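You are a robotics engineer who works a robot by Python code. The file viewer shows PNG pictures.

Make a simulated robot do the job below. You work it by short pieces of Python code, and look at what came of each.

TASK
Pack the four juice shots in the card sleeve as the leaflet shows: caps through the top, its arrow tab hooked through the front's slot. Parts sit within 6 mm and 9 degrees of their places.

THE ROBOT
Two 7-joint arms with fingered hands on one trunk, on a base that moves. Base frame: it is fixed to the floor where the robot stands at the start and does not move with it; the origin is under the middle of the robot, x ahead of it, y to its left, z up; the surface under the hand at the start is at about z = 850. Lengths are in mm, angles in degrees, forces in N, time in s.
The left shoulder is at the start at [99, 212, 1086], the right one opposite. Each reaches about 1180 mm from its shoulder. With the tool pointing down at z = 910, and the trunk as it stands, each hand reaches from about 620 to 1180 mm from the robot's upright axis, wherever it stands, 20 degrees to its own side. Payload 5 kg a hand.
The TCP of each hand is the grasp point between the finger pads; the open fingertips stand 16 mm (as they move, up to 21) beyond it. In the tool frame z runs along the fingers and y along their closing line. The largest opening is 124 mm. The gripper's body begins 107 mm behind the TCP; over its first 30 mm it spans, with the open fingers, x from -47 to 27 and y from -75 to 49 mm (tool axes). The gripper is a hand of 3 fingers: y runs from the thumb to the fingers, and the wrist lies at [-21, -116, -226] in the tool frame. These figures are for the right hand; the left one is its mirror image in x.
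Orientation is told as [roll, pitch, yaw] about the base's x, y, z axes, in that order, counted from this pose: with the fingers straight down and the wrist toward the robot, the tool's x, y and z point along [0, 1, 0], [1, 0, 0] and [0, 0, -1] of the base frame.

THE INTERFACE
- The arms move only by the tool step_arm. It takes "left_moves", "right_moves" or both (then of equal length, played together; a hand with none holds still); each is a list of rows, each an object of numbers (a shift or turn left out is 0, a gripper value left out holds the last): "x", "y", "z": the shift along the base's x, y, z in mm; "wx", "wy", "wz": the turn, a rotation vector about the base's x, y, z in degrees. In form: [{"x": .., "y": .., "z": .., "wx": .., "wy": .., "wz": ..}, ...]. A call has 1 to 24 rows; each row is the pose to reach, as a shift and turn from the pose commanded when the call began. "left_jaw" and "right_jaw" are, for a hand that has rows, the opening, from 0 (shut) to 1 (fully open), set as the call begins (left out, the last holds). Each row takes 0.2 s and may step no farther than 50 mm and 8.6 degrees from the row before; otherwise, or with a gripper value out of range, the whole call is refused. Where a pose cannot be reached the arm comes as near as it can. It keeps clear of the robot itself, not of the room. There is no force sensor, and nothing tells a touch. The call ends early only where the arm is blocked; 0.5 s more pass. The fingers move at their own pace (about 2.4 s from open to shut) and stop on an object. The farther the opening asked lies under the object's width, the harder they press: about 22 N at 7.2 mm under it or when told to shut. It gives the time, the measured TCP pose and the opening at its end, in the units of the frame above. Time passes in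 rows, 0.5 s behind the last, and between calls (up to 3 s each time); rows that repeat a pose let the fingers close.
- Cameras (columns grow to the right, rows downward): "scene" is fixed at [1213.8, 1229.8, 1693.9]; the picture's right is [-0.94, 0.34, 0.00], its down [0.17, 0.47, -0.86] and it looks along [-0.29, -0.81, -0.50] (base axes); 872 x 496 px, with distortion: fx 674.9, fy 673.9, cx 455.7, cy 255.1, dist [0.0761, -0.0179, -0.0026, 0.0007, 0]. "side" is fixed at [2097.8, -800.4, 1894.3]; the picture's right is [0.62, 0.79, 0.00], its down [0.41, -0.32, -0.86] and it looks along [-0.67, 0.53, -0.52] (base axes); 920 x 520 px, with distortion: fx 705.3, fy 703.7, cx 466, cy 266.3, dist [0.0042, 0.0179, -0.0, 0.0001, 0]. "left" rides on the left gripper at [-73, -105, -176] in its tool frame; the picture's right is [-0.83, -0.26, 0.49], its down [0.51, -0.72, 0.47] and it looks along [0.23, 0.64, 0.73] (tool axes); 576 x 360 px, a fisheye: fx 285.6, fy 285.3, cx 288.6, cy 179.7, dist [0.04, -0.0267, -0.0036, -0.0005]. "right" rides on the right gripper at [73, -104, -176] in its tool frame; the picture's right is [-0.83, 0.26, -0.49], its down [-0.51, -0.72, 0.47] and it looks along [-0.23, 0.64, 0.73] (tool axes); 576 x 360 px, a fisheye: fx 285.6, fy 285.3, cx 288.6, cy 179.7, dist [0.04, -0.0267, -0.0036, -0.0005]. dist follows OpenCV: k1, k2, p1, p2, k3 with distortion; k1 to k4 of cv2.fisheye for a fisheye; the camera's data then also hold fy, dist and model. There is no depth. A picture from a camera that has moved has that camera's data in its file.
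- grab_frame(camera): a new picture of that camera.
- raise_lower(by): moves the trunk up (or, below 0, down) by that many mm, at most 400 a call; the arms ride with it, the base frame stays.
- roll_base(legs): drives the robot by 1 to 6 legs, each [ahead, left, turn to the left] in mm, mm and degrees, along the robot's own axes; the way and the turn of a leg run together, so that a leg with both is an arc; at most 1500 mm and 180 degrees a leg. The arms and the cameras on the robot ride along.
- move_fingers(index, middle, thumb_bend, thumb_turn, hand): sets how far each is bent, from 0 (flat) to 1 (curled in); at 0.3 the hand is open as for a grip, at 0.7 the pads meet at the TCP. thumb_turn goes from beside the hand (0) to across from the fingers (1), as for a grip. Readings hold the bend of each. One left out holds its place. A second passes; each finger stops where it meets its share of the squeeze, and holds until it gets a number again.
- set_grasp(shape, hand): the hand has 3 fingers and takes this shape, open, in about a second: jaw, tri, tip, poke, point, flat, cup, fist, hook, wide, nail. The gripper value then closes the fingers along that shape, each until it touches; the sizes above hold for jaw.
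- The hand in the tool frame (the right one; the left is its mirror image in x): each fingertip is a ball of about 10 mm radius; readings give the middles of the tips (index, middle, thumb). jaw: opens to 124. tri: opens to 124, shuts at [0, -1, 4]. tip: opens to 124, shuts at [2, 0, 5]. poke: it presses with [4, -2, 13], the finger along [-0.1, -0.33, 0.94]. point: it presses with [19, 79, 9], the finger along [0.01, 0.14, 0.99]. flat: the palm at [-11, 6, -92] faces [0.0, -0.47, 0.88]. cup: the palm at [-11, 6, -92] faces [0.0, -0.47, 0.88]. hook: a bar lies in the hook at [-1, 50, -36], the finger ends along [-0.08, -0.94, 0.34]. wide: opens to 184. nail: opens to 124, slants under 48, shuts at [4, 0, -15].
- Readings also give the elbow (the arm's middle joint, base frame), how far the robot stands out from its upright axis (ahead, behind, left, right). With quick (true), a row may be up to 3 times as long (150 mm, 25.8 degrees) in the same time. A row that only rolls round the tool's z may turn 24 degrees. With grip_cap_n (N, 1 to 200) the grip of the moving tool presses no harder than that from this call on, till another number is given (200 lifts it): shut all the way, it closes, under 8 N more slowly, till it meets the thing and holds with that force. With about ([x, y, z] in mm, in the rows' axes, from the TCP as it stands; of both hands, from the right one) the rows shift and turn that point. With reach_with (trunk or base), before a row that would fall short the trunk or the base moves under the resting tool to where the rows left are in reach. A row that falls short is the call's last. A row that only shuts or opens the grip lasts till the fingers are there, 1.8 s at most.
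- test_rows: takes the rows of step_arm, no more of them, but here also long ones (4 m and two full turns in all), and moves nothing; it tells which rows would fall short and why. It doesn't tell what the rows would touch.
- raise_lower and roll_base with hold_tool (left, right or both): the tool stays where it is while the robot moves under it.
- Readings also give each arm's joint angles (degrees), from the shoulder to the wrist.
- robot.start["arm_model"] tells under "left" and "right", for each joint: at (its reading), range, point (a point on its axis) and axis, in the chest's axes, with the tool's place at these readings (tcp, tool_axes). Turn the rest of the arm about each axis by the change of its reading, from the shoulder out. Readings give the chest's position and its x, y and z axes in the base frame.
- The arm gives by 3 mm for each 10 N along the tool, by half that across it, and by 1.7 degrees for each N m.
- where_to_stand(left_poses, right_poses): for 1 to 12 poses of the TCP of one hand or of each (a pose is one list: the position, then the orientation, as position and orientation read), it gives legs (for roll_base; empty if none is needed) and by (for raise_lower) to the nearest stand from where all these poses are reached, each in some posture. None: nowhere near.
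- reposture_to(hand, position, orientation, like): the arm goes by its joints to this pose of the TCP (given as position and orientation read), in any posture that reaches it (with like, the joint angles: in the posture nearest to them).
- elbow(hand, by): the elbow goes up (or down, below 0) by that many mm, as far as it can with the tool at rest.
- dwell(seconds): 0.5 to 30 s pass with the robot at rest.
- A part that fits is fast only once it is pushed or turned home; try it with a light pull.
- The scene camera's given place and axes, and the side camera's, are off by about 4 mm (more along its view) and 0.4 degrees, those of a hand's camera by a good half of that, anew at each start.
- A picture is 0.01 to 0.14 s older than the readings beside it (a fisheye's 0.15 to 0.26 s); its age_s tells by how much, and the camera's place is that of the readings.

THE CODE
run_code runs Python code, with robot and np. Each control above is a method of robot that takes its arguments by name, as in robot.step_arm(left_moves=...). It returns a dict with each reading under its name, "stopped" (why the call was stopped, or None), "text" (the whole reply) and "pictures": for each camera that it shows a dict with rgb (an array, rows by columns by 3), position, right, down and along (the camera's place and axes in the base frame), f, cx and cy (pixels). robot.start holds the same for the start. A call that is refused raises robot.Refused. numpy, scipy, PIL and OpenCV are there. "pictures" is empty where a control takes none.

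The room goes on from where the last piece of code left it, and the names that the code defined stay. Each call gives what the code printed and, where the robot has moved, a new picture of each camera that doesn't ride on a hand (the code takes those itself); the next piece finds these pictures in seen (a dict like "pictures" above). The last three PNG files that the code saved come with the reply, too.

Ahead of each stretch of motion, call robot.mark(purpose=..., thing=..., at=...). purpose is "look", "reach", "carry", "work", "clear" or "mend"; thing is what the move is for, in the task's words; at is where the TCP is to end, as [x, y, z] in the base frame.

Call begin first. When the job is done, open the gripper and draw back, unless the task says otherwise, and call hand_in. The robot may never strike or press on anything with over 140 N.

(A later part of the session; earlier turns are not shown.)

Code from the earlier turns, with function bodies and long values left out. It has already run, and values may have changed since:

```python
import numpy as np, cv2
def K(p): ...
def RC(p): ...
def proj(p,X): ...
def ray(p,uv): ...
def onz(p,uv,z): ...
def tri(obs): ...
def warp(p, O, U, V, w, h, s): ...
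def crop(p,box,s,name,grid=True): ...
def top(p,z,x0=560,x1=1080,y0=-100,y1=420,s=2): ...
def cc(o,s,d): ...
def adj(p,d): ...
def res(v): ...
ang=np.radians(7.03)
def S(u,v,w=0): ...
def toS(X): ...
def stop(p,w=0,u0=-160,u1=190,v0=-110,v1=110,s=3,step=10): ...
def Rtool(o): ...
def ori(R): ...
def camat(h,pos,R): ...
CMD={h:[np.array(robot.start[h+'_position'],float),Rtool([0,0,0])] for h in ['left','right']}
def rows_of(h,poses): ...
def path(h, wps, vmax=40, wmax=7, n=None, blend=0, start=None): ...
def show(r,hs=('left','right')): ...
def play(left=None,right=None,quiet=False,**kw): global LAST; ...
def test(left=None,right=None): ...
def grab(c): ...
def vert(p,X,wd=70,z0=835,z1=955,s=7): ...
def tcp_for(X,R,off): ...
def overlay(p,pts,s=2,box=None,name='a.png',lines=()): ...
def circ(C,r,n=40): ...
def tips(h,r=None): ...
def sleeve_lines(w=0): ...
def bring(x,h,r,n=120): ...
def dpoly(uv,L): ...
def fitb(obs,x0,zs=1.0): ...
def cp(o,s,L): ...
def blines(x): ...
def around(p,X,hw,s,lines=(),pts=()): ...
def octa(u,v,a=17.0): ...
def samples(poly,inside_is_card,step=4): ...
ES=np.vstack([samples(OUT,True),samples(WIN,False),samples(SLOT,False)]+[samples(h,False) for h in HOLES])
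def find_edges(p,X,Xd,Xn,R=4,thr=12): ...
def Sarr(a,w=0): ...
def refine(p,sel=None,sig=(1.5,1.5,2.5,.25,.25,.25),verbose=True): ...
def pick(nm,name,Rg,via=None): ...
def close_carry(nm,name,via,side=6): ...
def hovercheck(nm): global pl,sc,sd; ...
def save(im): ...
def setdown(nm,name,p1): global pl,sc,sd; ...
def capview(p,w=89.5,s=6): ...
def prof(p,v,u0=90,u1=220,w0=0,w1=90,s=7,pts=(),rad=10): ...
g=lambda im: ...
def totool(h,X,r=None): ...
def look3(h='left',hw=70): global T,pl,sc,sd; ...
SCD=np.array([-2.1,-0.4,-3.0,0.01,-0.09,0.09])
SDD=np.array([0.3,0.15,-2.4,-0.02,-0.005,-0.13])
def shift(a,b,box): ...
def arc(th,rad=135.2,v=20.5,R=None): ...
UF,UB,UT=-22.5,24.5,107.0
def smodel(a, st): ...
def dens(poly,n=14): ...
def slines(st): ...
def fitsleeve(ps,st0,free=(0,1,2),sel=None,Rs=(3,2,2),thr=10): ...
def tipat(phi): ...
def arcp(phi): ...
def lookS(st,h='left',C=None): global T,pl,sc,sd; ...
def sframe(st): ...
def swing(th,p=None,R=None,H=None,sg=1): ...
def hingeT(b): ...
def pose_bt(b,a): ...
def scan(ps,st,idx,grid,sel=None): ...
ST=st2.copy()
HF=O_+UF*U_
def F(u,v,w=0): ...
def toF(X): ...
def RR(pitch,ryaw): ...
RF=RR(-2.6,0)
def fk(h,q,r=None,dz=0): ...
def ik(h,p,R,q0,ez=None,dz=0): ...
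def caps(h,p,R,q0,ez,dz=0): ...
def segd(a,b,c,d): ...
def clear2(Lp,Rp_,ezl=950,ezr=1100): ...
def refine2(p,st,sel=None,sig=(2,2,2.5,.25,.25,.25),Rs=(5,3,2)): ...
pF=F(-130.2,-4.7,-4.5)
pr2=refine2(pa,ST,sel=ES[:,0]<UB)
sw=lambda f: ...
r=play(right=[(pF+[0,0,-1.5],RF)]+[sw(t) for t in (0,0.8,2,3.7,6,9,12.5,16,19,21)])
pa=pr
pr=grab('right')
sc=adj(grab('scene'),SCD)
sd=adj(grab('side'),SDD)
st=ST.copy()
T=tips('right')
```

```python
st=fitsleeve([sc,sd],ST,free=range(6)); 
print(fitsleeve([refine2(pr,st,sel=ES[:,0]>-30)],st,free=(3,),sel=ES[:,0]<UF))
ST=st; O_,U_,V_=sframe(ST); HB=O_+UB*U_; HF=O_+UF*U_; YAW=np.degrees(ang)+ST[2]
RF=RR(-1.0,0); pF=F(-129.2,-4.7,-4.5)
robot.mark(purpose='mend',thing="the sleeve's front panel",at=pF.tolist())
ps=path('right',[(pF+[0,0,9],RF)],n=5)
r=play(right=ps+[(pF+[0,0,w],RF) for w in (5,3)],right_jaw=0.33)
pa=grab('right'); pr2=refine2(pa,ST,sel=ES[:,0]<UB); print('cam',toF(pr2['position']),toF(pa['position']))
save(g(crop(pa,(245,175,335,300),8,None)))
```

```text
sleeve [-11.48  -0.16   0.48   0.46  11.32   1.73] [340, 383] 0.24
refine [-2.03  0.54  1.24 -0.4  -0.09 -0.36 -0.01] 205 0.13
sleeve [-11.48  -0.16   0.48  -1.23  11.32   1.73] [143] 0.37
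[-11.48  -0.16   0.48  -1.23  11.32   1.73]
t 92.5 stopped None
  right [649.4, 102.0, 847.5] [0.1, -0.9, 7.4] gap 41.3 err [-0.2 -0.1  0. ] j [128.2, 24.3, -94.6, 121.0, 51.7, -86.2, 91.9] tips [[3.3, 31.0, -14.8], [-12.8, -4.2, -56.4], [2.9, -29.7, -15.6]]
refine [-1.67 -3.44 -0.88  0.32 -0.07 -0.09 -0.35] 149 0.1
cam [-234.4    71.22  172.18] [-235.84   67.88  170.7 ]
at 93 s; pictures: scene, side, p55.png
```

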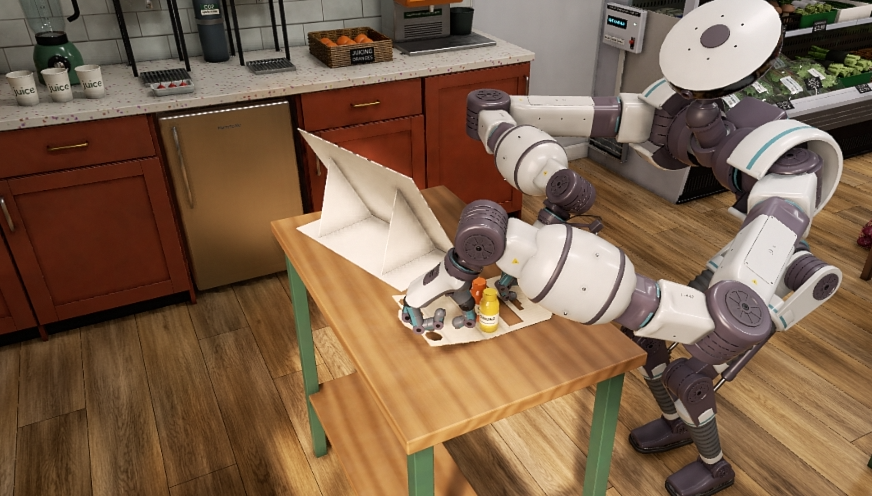

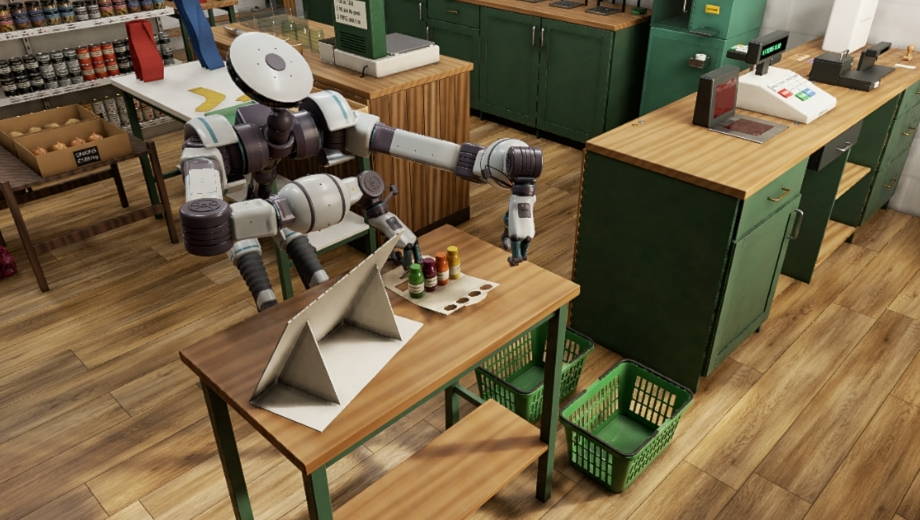

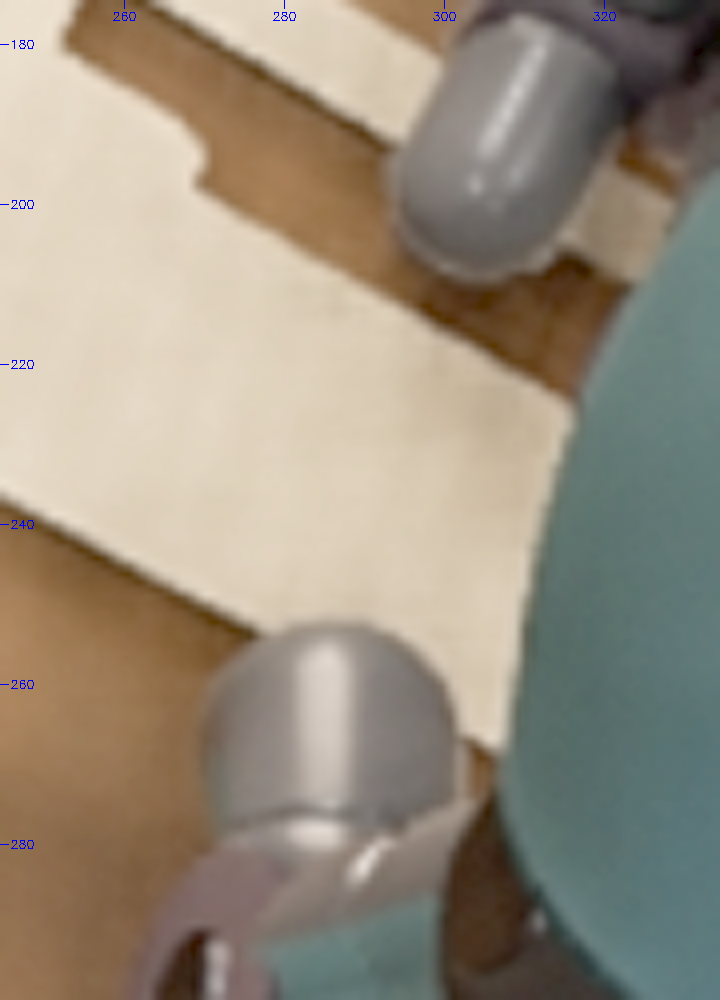

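```python
pd=pF+[0,0,-4.5]
r=play(right=[(pF+[0,0,w],RF) for w in (0.5,-2,-4,-4.5)])
pa=grab('right'); pr2=refine2(pa,ST,sel=ES[:,0]<UB); print('cam',toF(pr2['position']),toF(pa['position']))
robot.mark(purpose='work',thing="the sleeve's front panel",at=swing(38,pF,RF,HF,-1)[0].tolist())
r=play(right=[(pd,RF)]*9,right_jaw=0.0,grip_cap_n=12); print(r['right_bend'])
pr=grab('right'); pr2=refine2(pr,ST,sel=ES[:,0]<UB); print('cam',toF(pr2['position']),toF(pr['position']))
save(np.hstack([g(crop(pa,(255,180,325,290),12,None)),g(crop(pr,(255,180,325,290),12,None))]))
```

```text
t 93.8 stopped None
  right [649.8, 102.5, 844.2] [0.3, -1.1, 7.5] gap 40.7 err [0.2 0.4 4.2] j [127.8, 24.4, -94.6, 120.8, 51.3, -85.9, 91.9] tips [[4.1, 30.4, -14.9], [-12.8, -4.2, -56.4], [1.9, -30.6, -17.1]]
refine [-0.87 -2.43 -0.25  0.35 -0.05 -0.05 -0.33] 149 0.08
cam [-234.29   70.78  168.64] [-235.63   68.77  167.71]
t 95.8 stopped None
  right [651.9, 102.2, 844.1] [0.4, -1.2, 7.4] gap 31.9 err [2.3 0.1 4.1] j [127.8, 24.4, -94.6, 120.8, 51.1, -85.9, 92.0] tips [[3.8, 24.6, -14.5], [-12.9, -4.2, -67.9], [3.9, -25.9, -17.0]]
[0.71, 0.99, 0.5, 1.0]
refine [-0.61 -2.48  0.05  0.28 -0.06 -0.06 -0.37] 147 0.11
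cam [-233.51   70.25  168.19] [-235.15   68.5   167.31]
at 96 s; pictures: scene, side, p56.png
```

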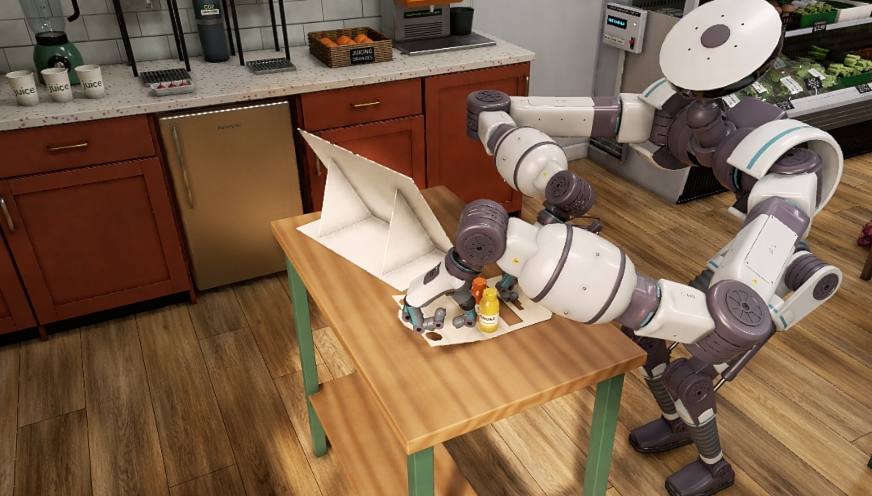

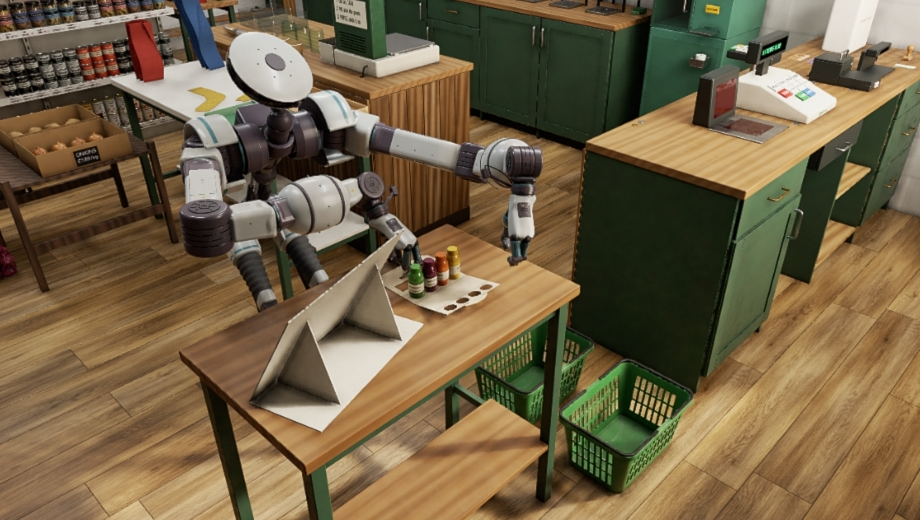

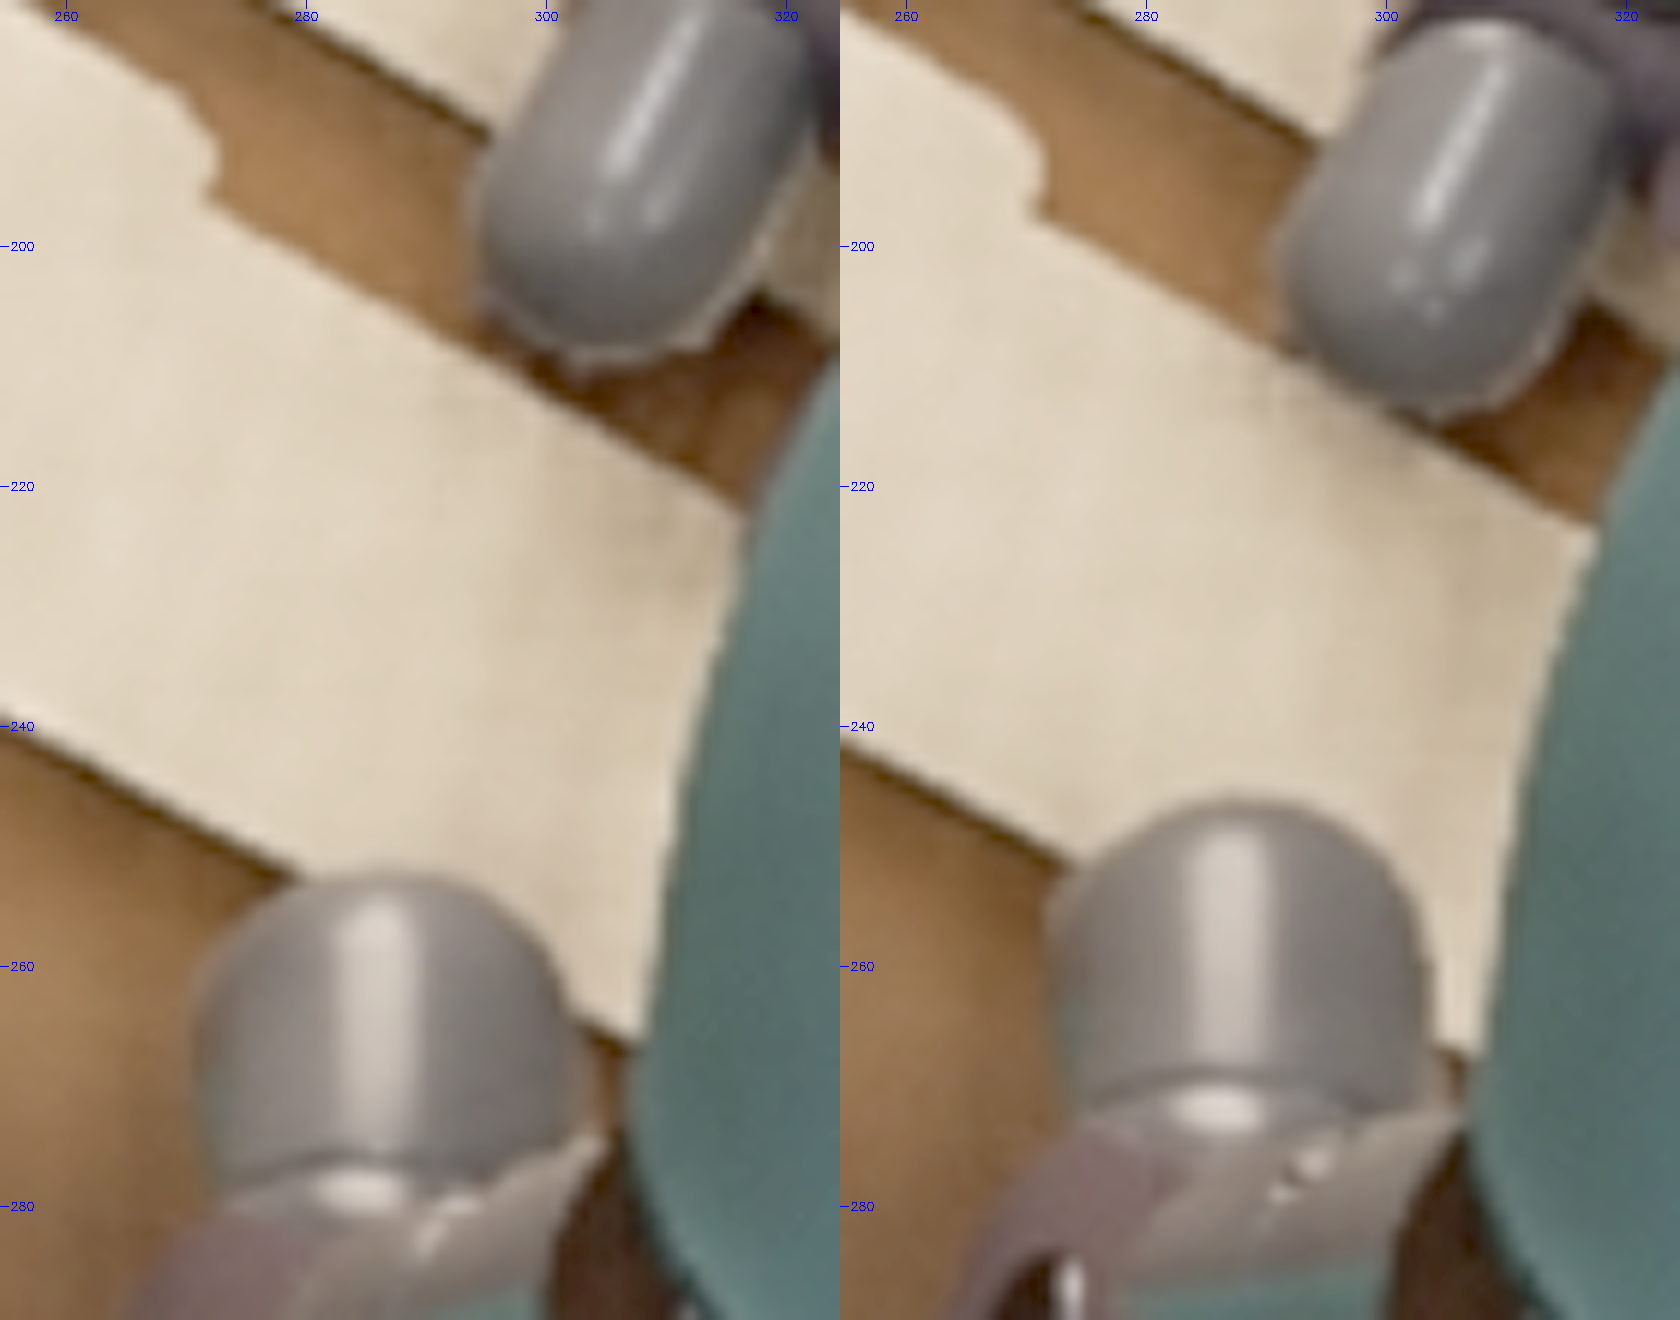

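```python
sw=lambda f: swing(f,pF+0.7*U_,RF,HF,-1)
r=play(right=[(pF+[0,0,-2.5],RF),(pF+0.4*U_+[0,0,-1],RF)]+[sw(t) for t in (0,0.8,2,3.5,5)])
pa=pr; pr=grab('right')
save(np.hstack([g(crop(pa,(235,170,335,290),9,None)),g(crop(pr,(235,170,335,290),9,None))]))
```

```text
t 97.7 stopped None
  right [651.6, 102.8, 853.2] [0.1, 4.0, 7.6] gap 28.6 err [ 1.2  0.6 -0.6] j [129.1, 24.1, -93.0, 118.3, 58.4, -85.6, 88.6] tips [[4.3, 23.5, -14.6], [-12.9, -2.8, -69.8], [3.5, -27.1, -16.7]]
at 98 s; pictures: scene, side, p57.png
```

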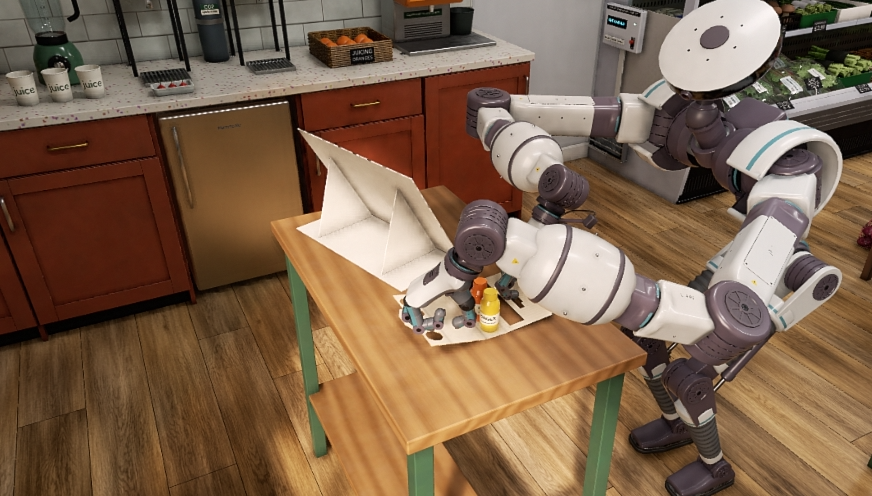

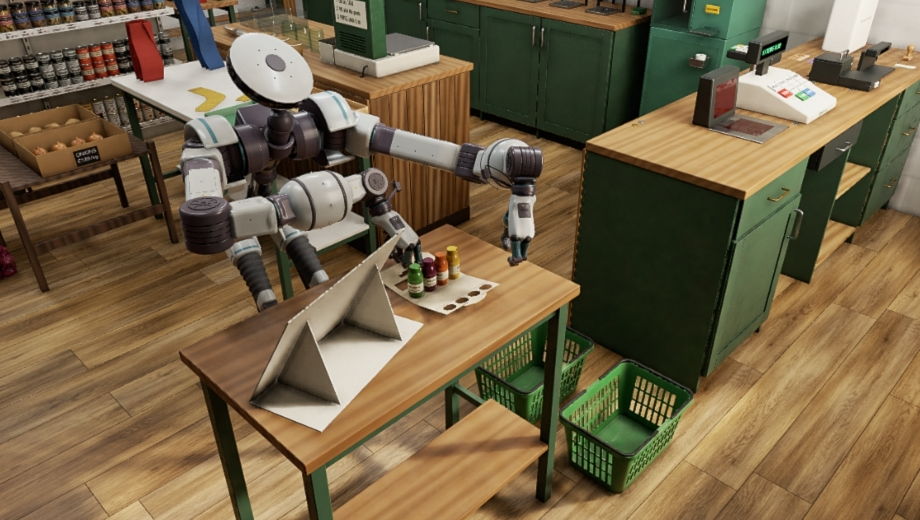

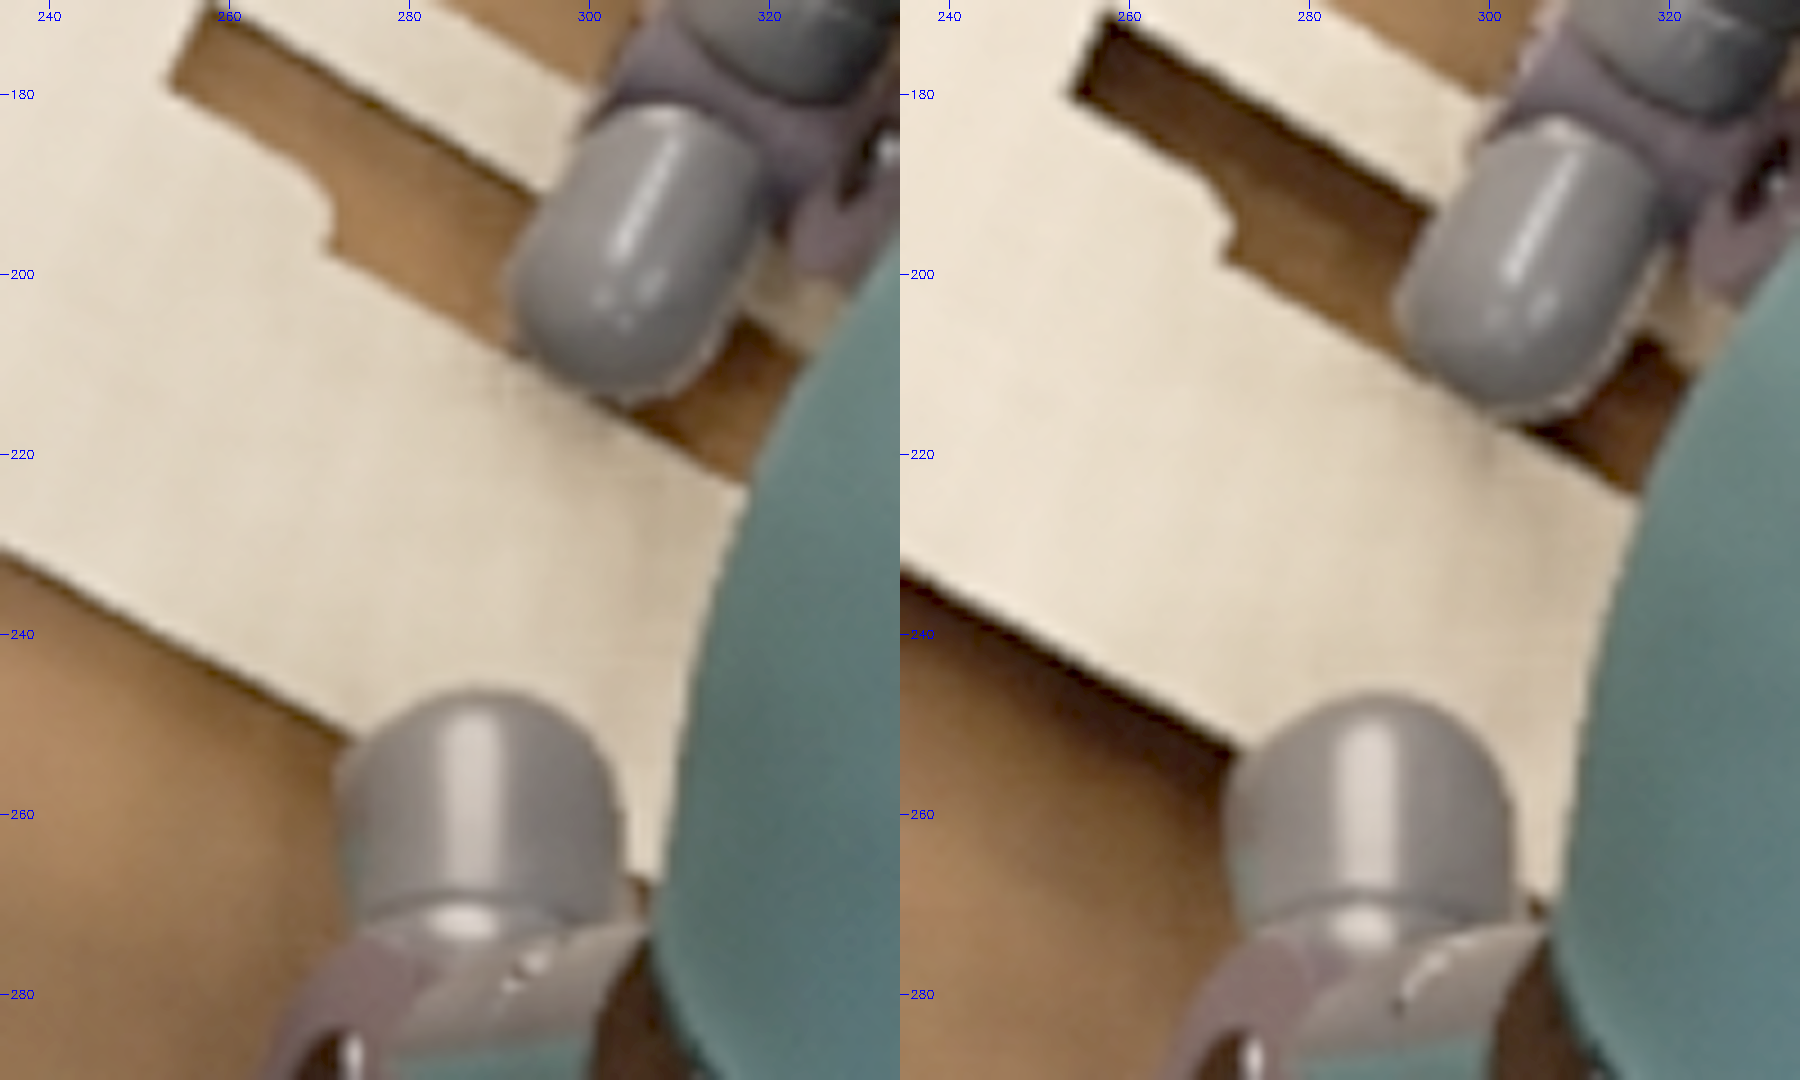

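```python
r=play(right=[sw(t) for t in (6.5,9,12,15.5,19,22.5,26,28.5,30)]); print(r['right_elbow'])
pr=grab('right'); sc=adj(grab('scene'),SCD); sd=adj(grab('side'),SDD); pl=grab('left')
st=ST.copy(); st[3]=30; T=tips('right')
save(overlay(pr,T,s=3,lines=slines(st),name=None))
save(np.hstack([g(around(sc,F(-40,0,70),60,8,slines(st),T)),g(around(sd,F(-40,0,70),48,10,slines(st),T))]))
save(g(overlay(pl,T,s=3,name=None)))
```

```text
t 99.9 stopped None
  right [660.8, 103.0, 899.7] [-0.3, 29.3, 7.4] gap 29.8 err [-1.4 -0.7  1.6] j [130.0, 20.1, -86.5, 99.5, 86.8, -91.9, 71.7] tips [[5.4, 25.2, -14.5], [-13.6, -3.8, -64.8], [3.9, -27.2, -16.3]]
[560.1, -341.5, 1117.1]
at 100 s; pictures: scene, side, p58.png, p59.png, p60.png
```

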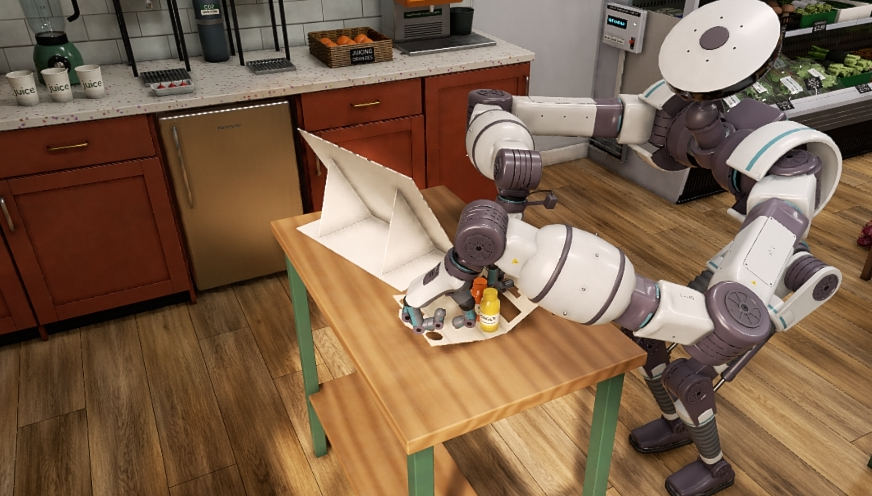

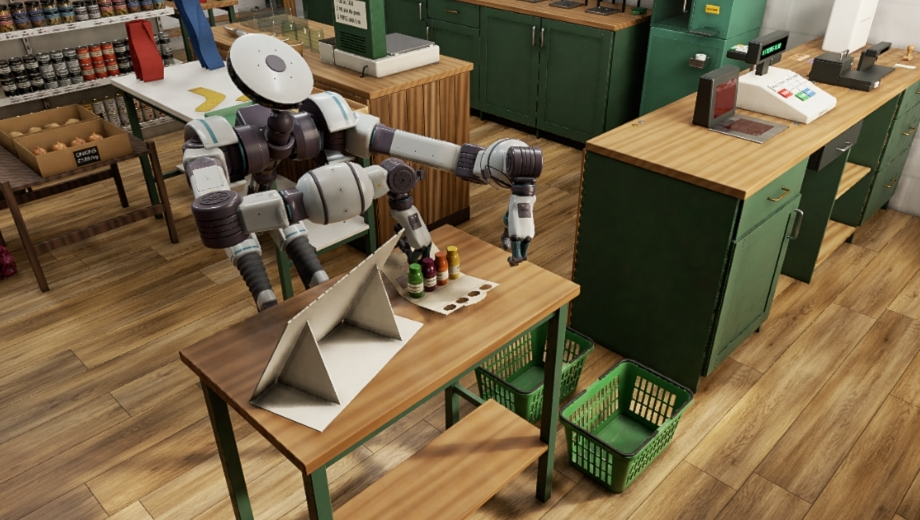

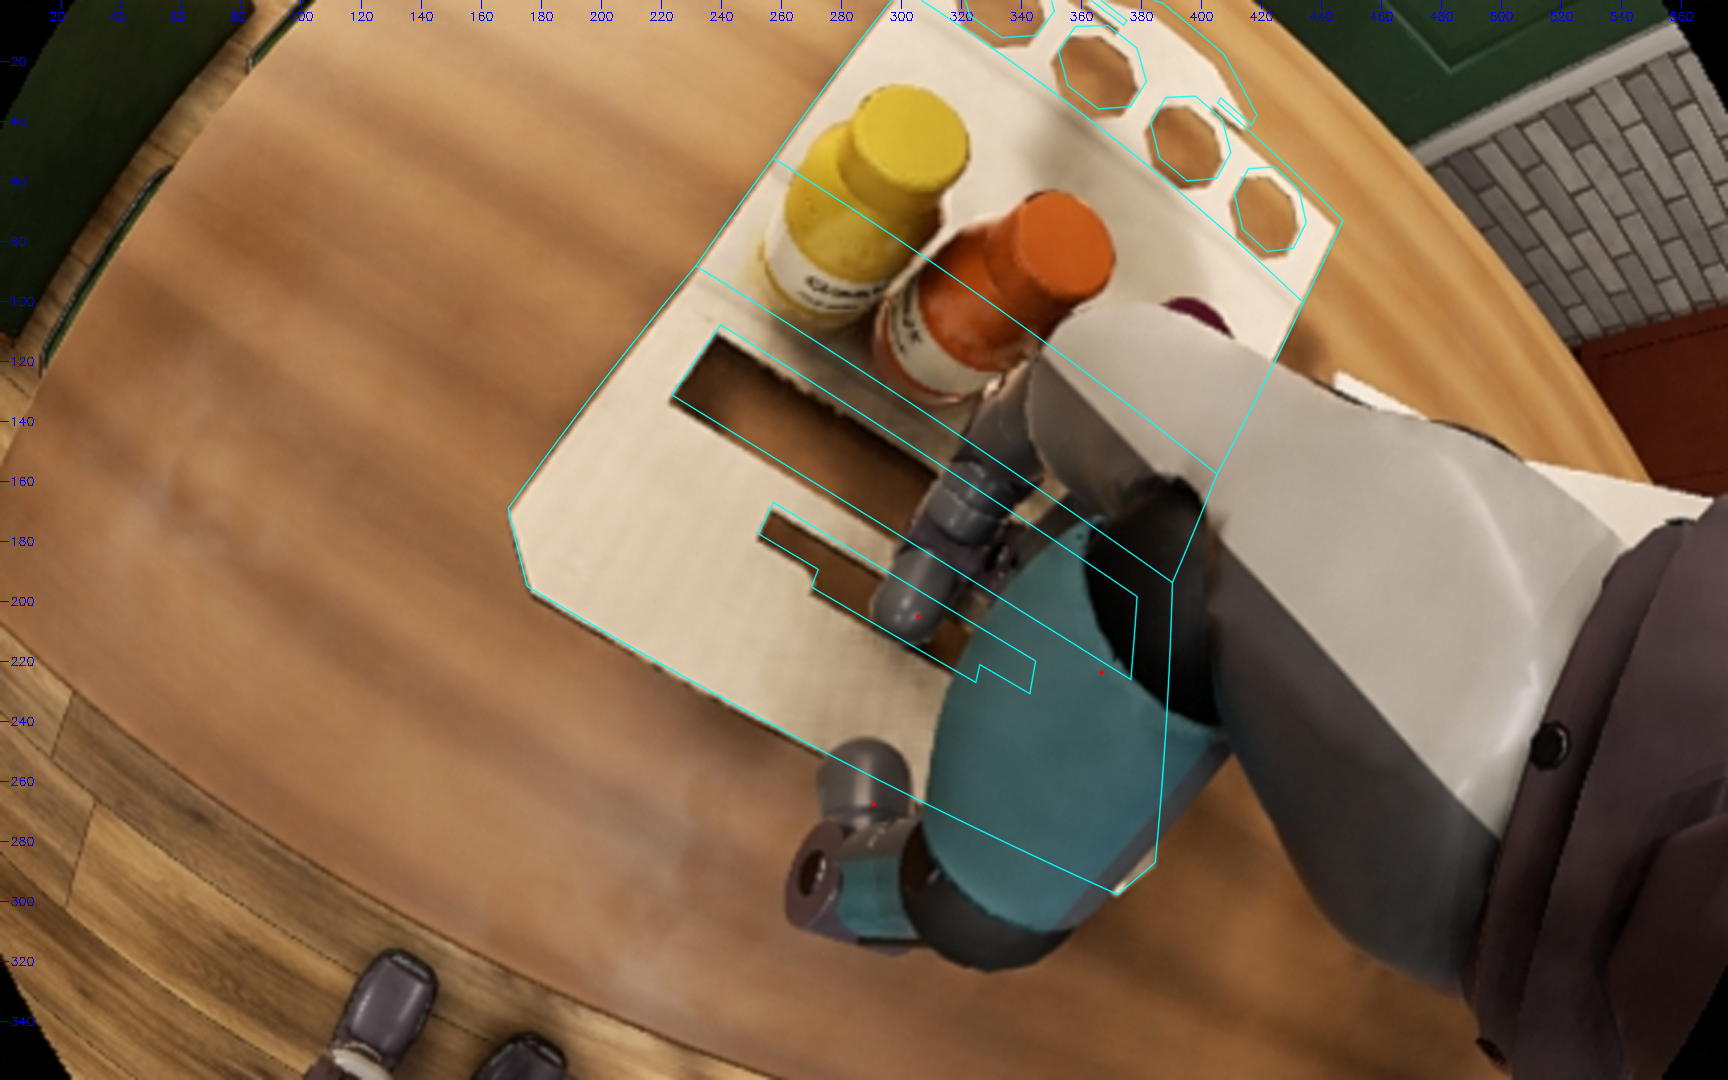

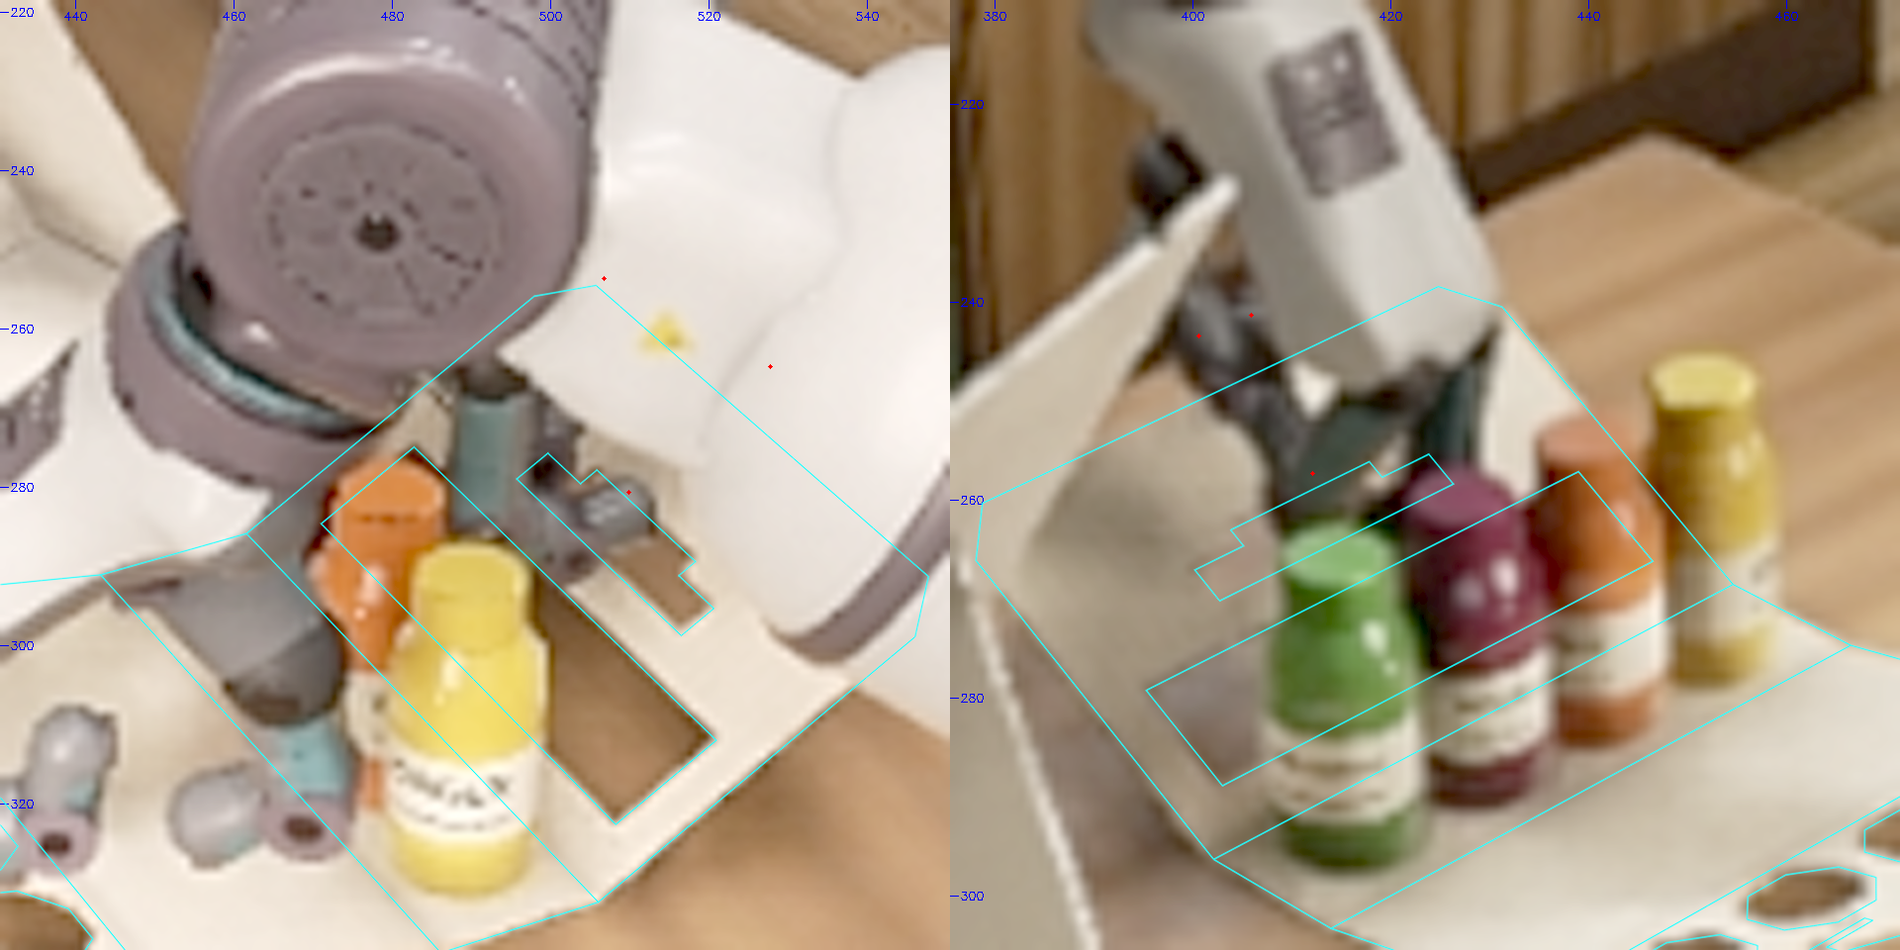

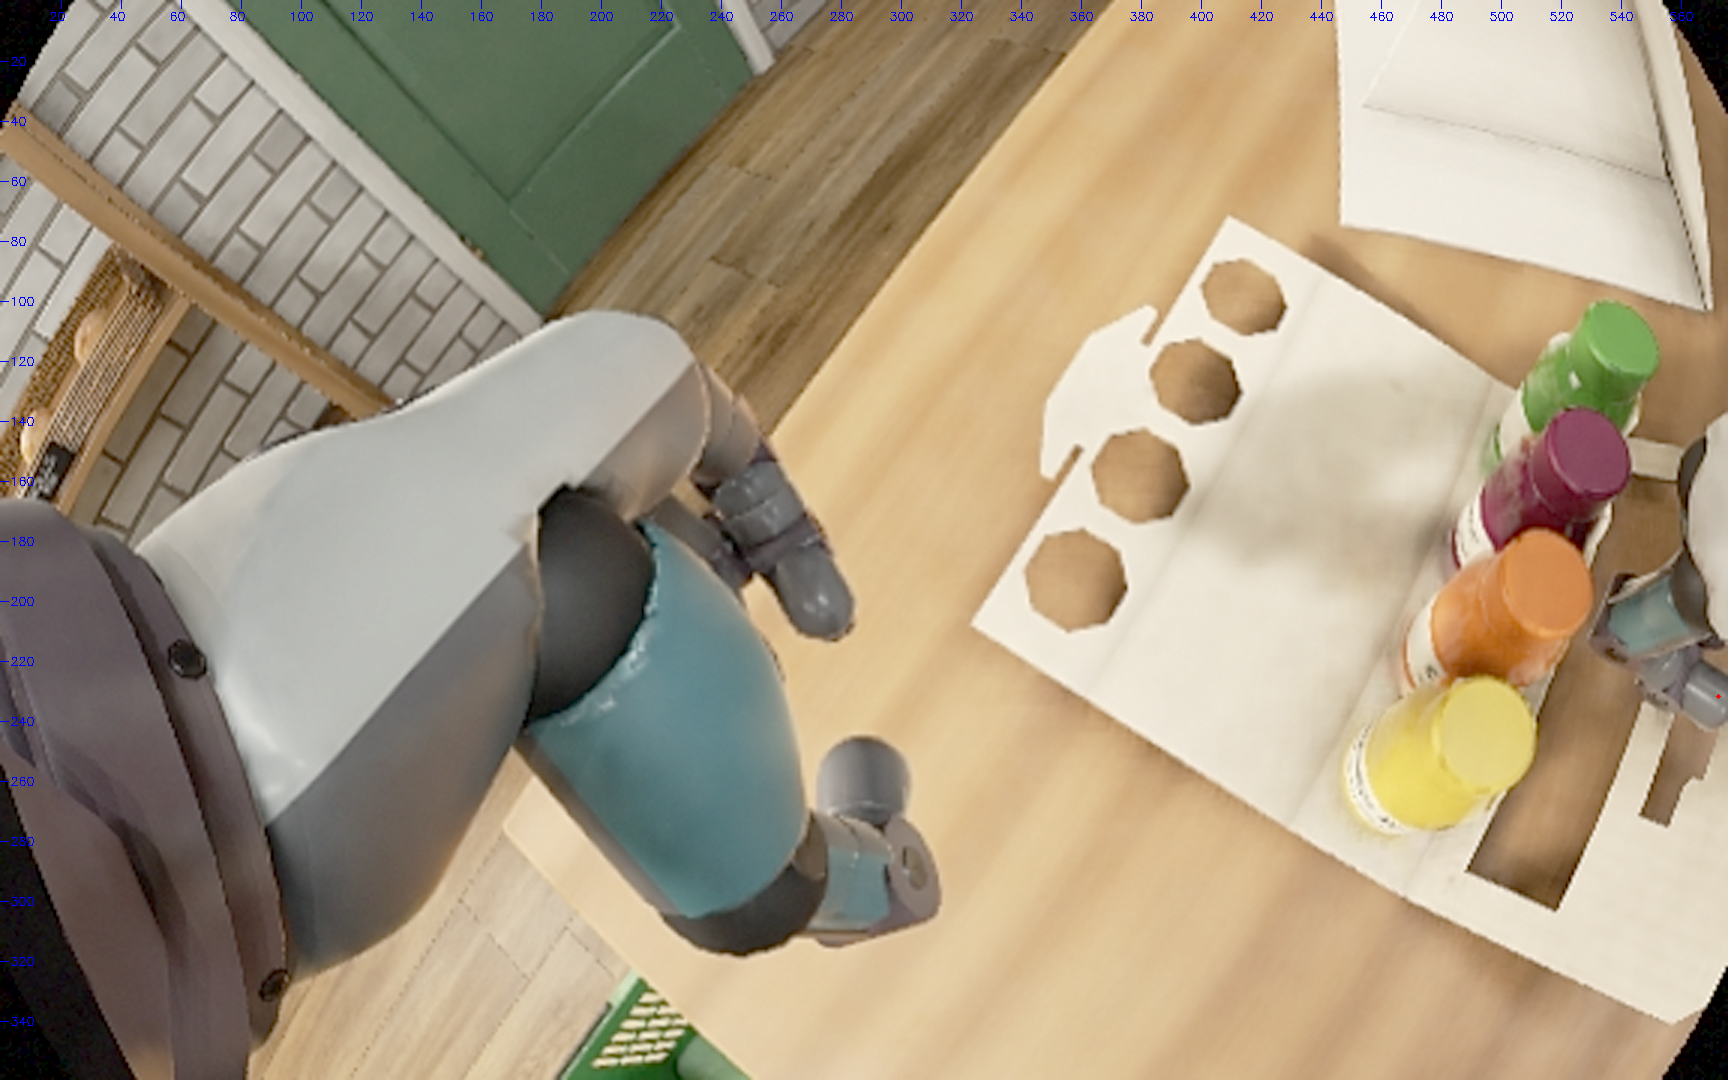

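```python
def onv(p,uv,v):
    d=ray(p,[uv])[0]; t=(v-toF(p['position'])[1])/(d@V_); return toF(p['position']+t*d)
for v in (0,6,12): print(v,'idx MCP',onv(sc,(492.5,265),v),'idx prox mid',onv(sc,(491.5,278),v))
X,e=tri([(sd,(416,249)),(pl,(567,158))]); print('mid MCP',toF(X),e)
X,e=tri([(sd,(426.5,246)),(sc,(492.5,265)),(pl,(566,196))]); print('idx MCP',toF(X),e)
X,e=tri([(pl,(539,208)),(sc,(492,289))]); print('idx PIP',toF(X),e)
for nm,uv in [('G',(539,113.5)),('Pu',(529,151)),('O',(516,193.5)),('Y',(496,243.5))]: print(nm,toF(onz(refine2(pl,st),[uv],849+89.3)))
save(g(crop(pl,(490,110,576,260),10,None)))
```

```text
0 idx MCP [-43.69  -0.   103.64] idx prox mid [-42.31   0.    71.5 ]
6 idx MCP [-40.08   6.   107.92] idx prox mid [-38.71   6.    75.96]
12 idx MCP [-36.48  12.   112.2 ] idx prox mid [-35.11  12.    80.43]
mid MCP [-37.95 -25.74 106.67] [array([0.9, 0.8]), array([ 3.2, -0.4])]
idx MCP [-39.26   8.06 106.81] [array([-0.6, -0.9]), array([0.1, 1. ]), array([-1.7, -1.5])]
idx PIP [-48.28  -7.95  37.29] [array([0.1, 0.9]), array([-0.4, -0.2])]
refine [-5.02 -1.55  0.31  0.35  0.07 -0.09 -0.07] 365 0.2
G [[ -0.77 -64.37  89.3 ]]
refine [-5.02 -1.55  0.31  0.35  0.07 -0.09 -0.07] 365 0.2
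Pu [[  0.44 -20.15  89.3 ]]
refine [-5.02 -1.55  0.31  0.35  0.07 -0.09 -0.07] 365 0.2
O [[ 0.28 21.57 89.3 ]]
refine [-5.02 -1.55  0.31  0.35  0.07 -0.09 -0.07] 365 0.2
Y [[ 0.37 64.86 89.3 ]]
at 100 s; pictures: p61.png
```

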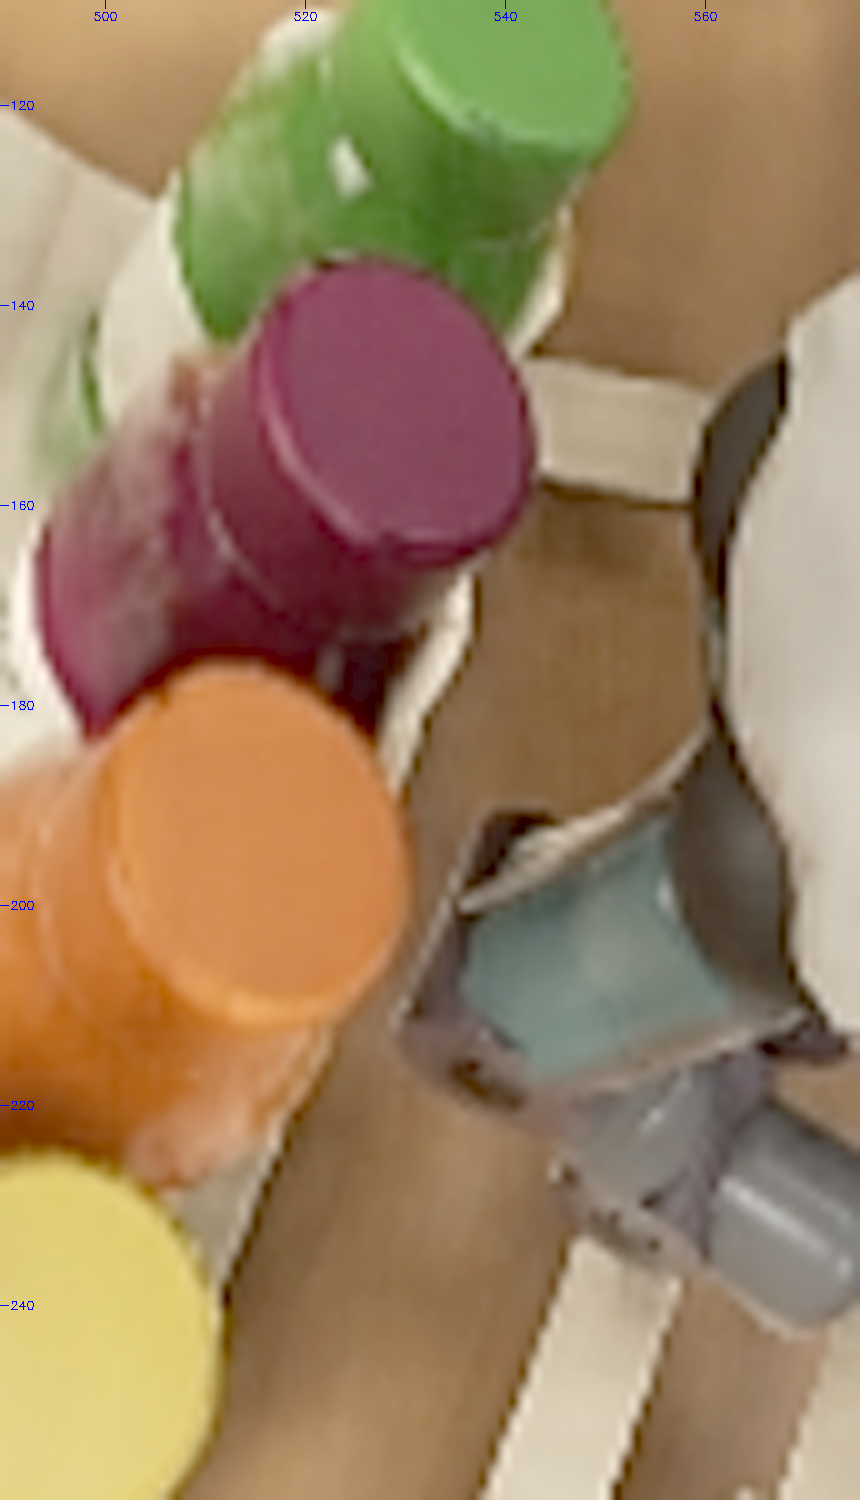

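```python
r=play(right=[sw(t) for t in (32,35,37.5,39)])
pl=grab('left'); save(g(crop(pl,(480,90,576,260),8,None)))
p0,Rc=CMD['right']
robot.mark(purpose='clear',thing="the sleeve's front panel",at=(p0-25*U_+[0,0,15]).tolist())
r=play(right=[sw(38),sw(36.5),sw(35),sw(34),sw(33.5)],right_jaw=0.32)
pr=grab('right'); sc=adj(grab('scene'),SCD); sd=adj(grab('side'),SDD); pl=grab('left')
st=scan([sc,sd],ST,(3,),[(f,) for f in range(0,40,1)],sel=ES[:,0]<UF)
st=fitsleeve([sc,sd],st,free=range(6))
save(overlay(pr,[],s=3,lines=slines(st),name=None))
```

```text
t 101.2 stopped None
  right [671.8, 105.4, 911.7] [-0.1, 38.2, 7.8] gap 29.8 err [ 0.8  0.5 -0.5] j [129.3, 17.4, -85.6, 90.8, 94.3, -95.9, 66.1] tips [[5.4, 25.2, -14.5], [-13.6, -3.8, -64.8], [3.9, -27.2, -16.3]]
t 102.4 stopped None
  right [665.2, 105.1, 903.6] [-0.1, 32.6, 7.7] gap 39.1 err [-0.1  0.9 -0.2] j [129.4, 19.1, -86.1, 96.2, 89.6, -93.2, 69.5] tips [[3.7, 28.3, -14.0], [-13.7, -5.0, -59.2], [2.8, -31.6, -15.7]]
[(np.int64(242), (14,)), (np.int64(241), (13,)), (np.int64(238), (12,)), (np.int64(237), (11,))]
sleeve [-11.42  -0.63   0.24  12.94  11.35   1.9 ] [308, 373] 0.13
at 102 s; pictures: scene, side, p62.png, p63.png
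```

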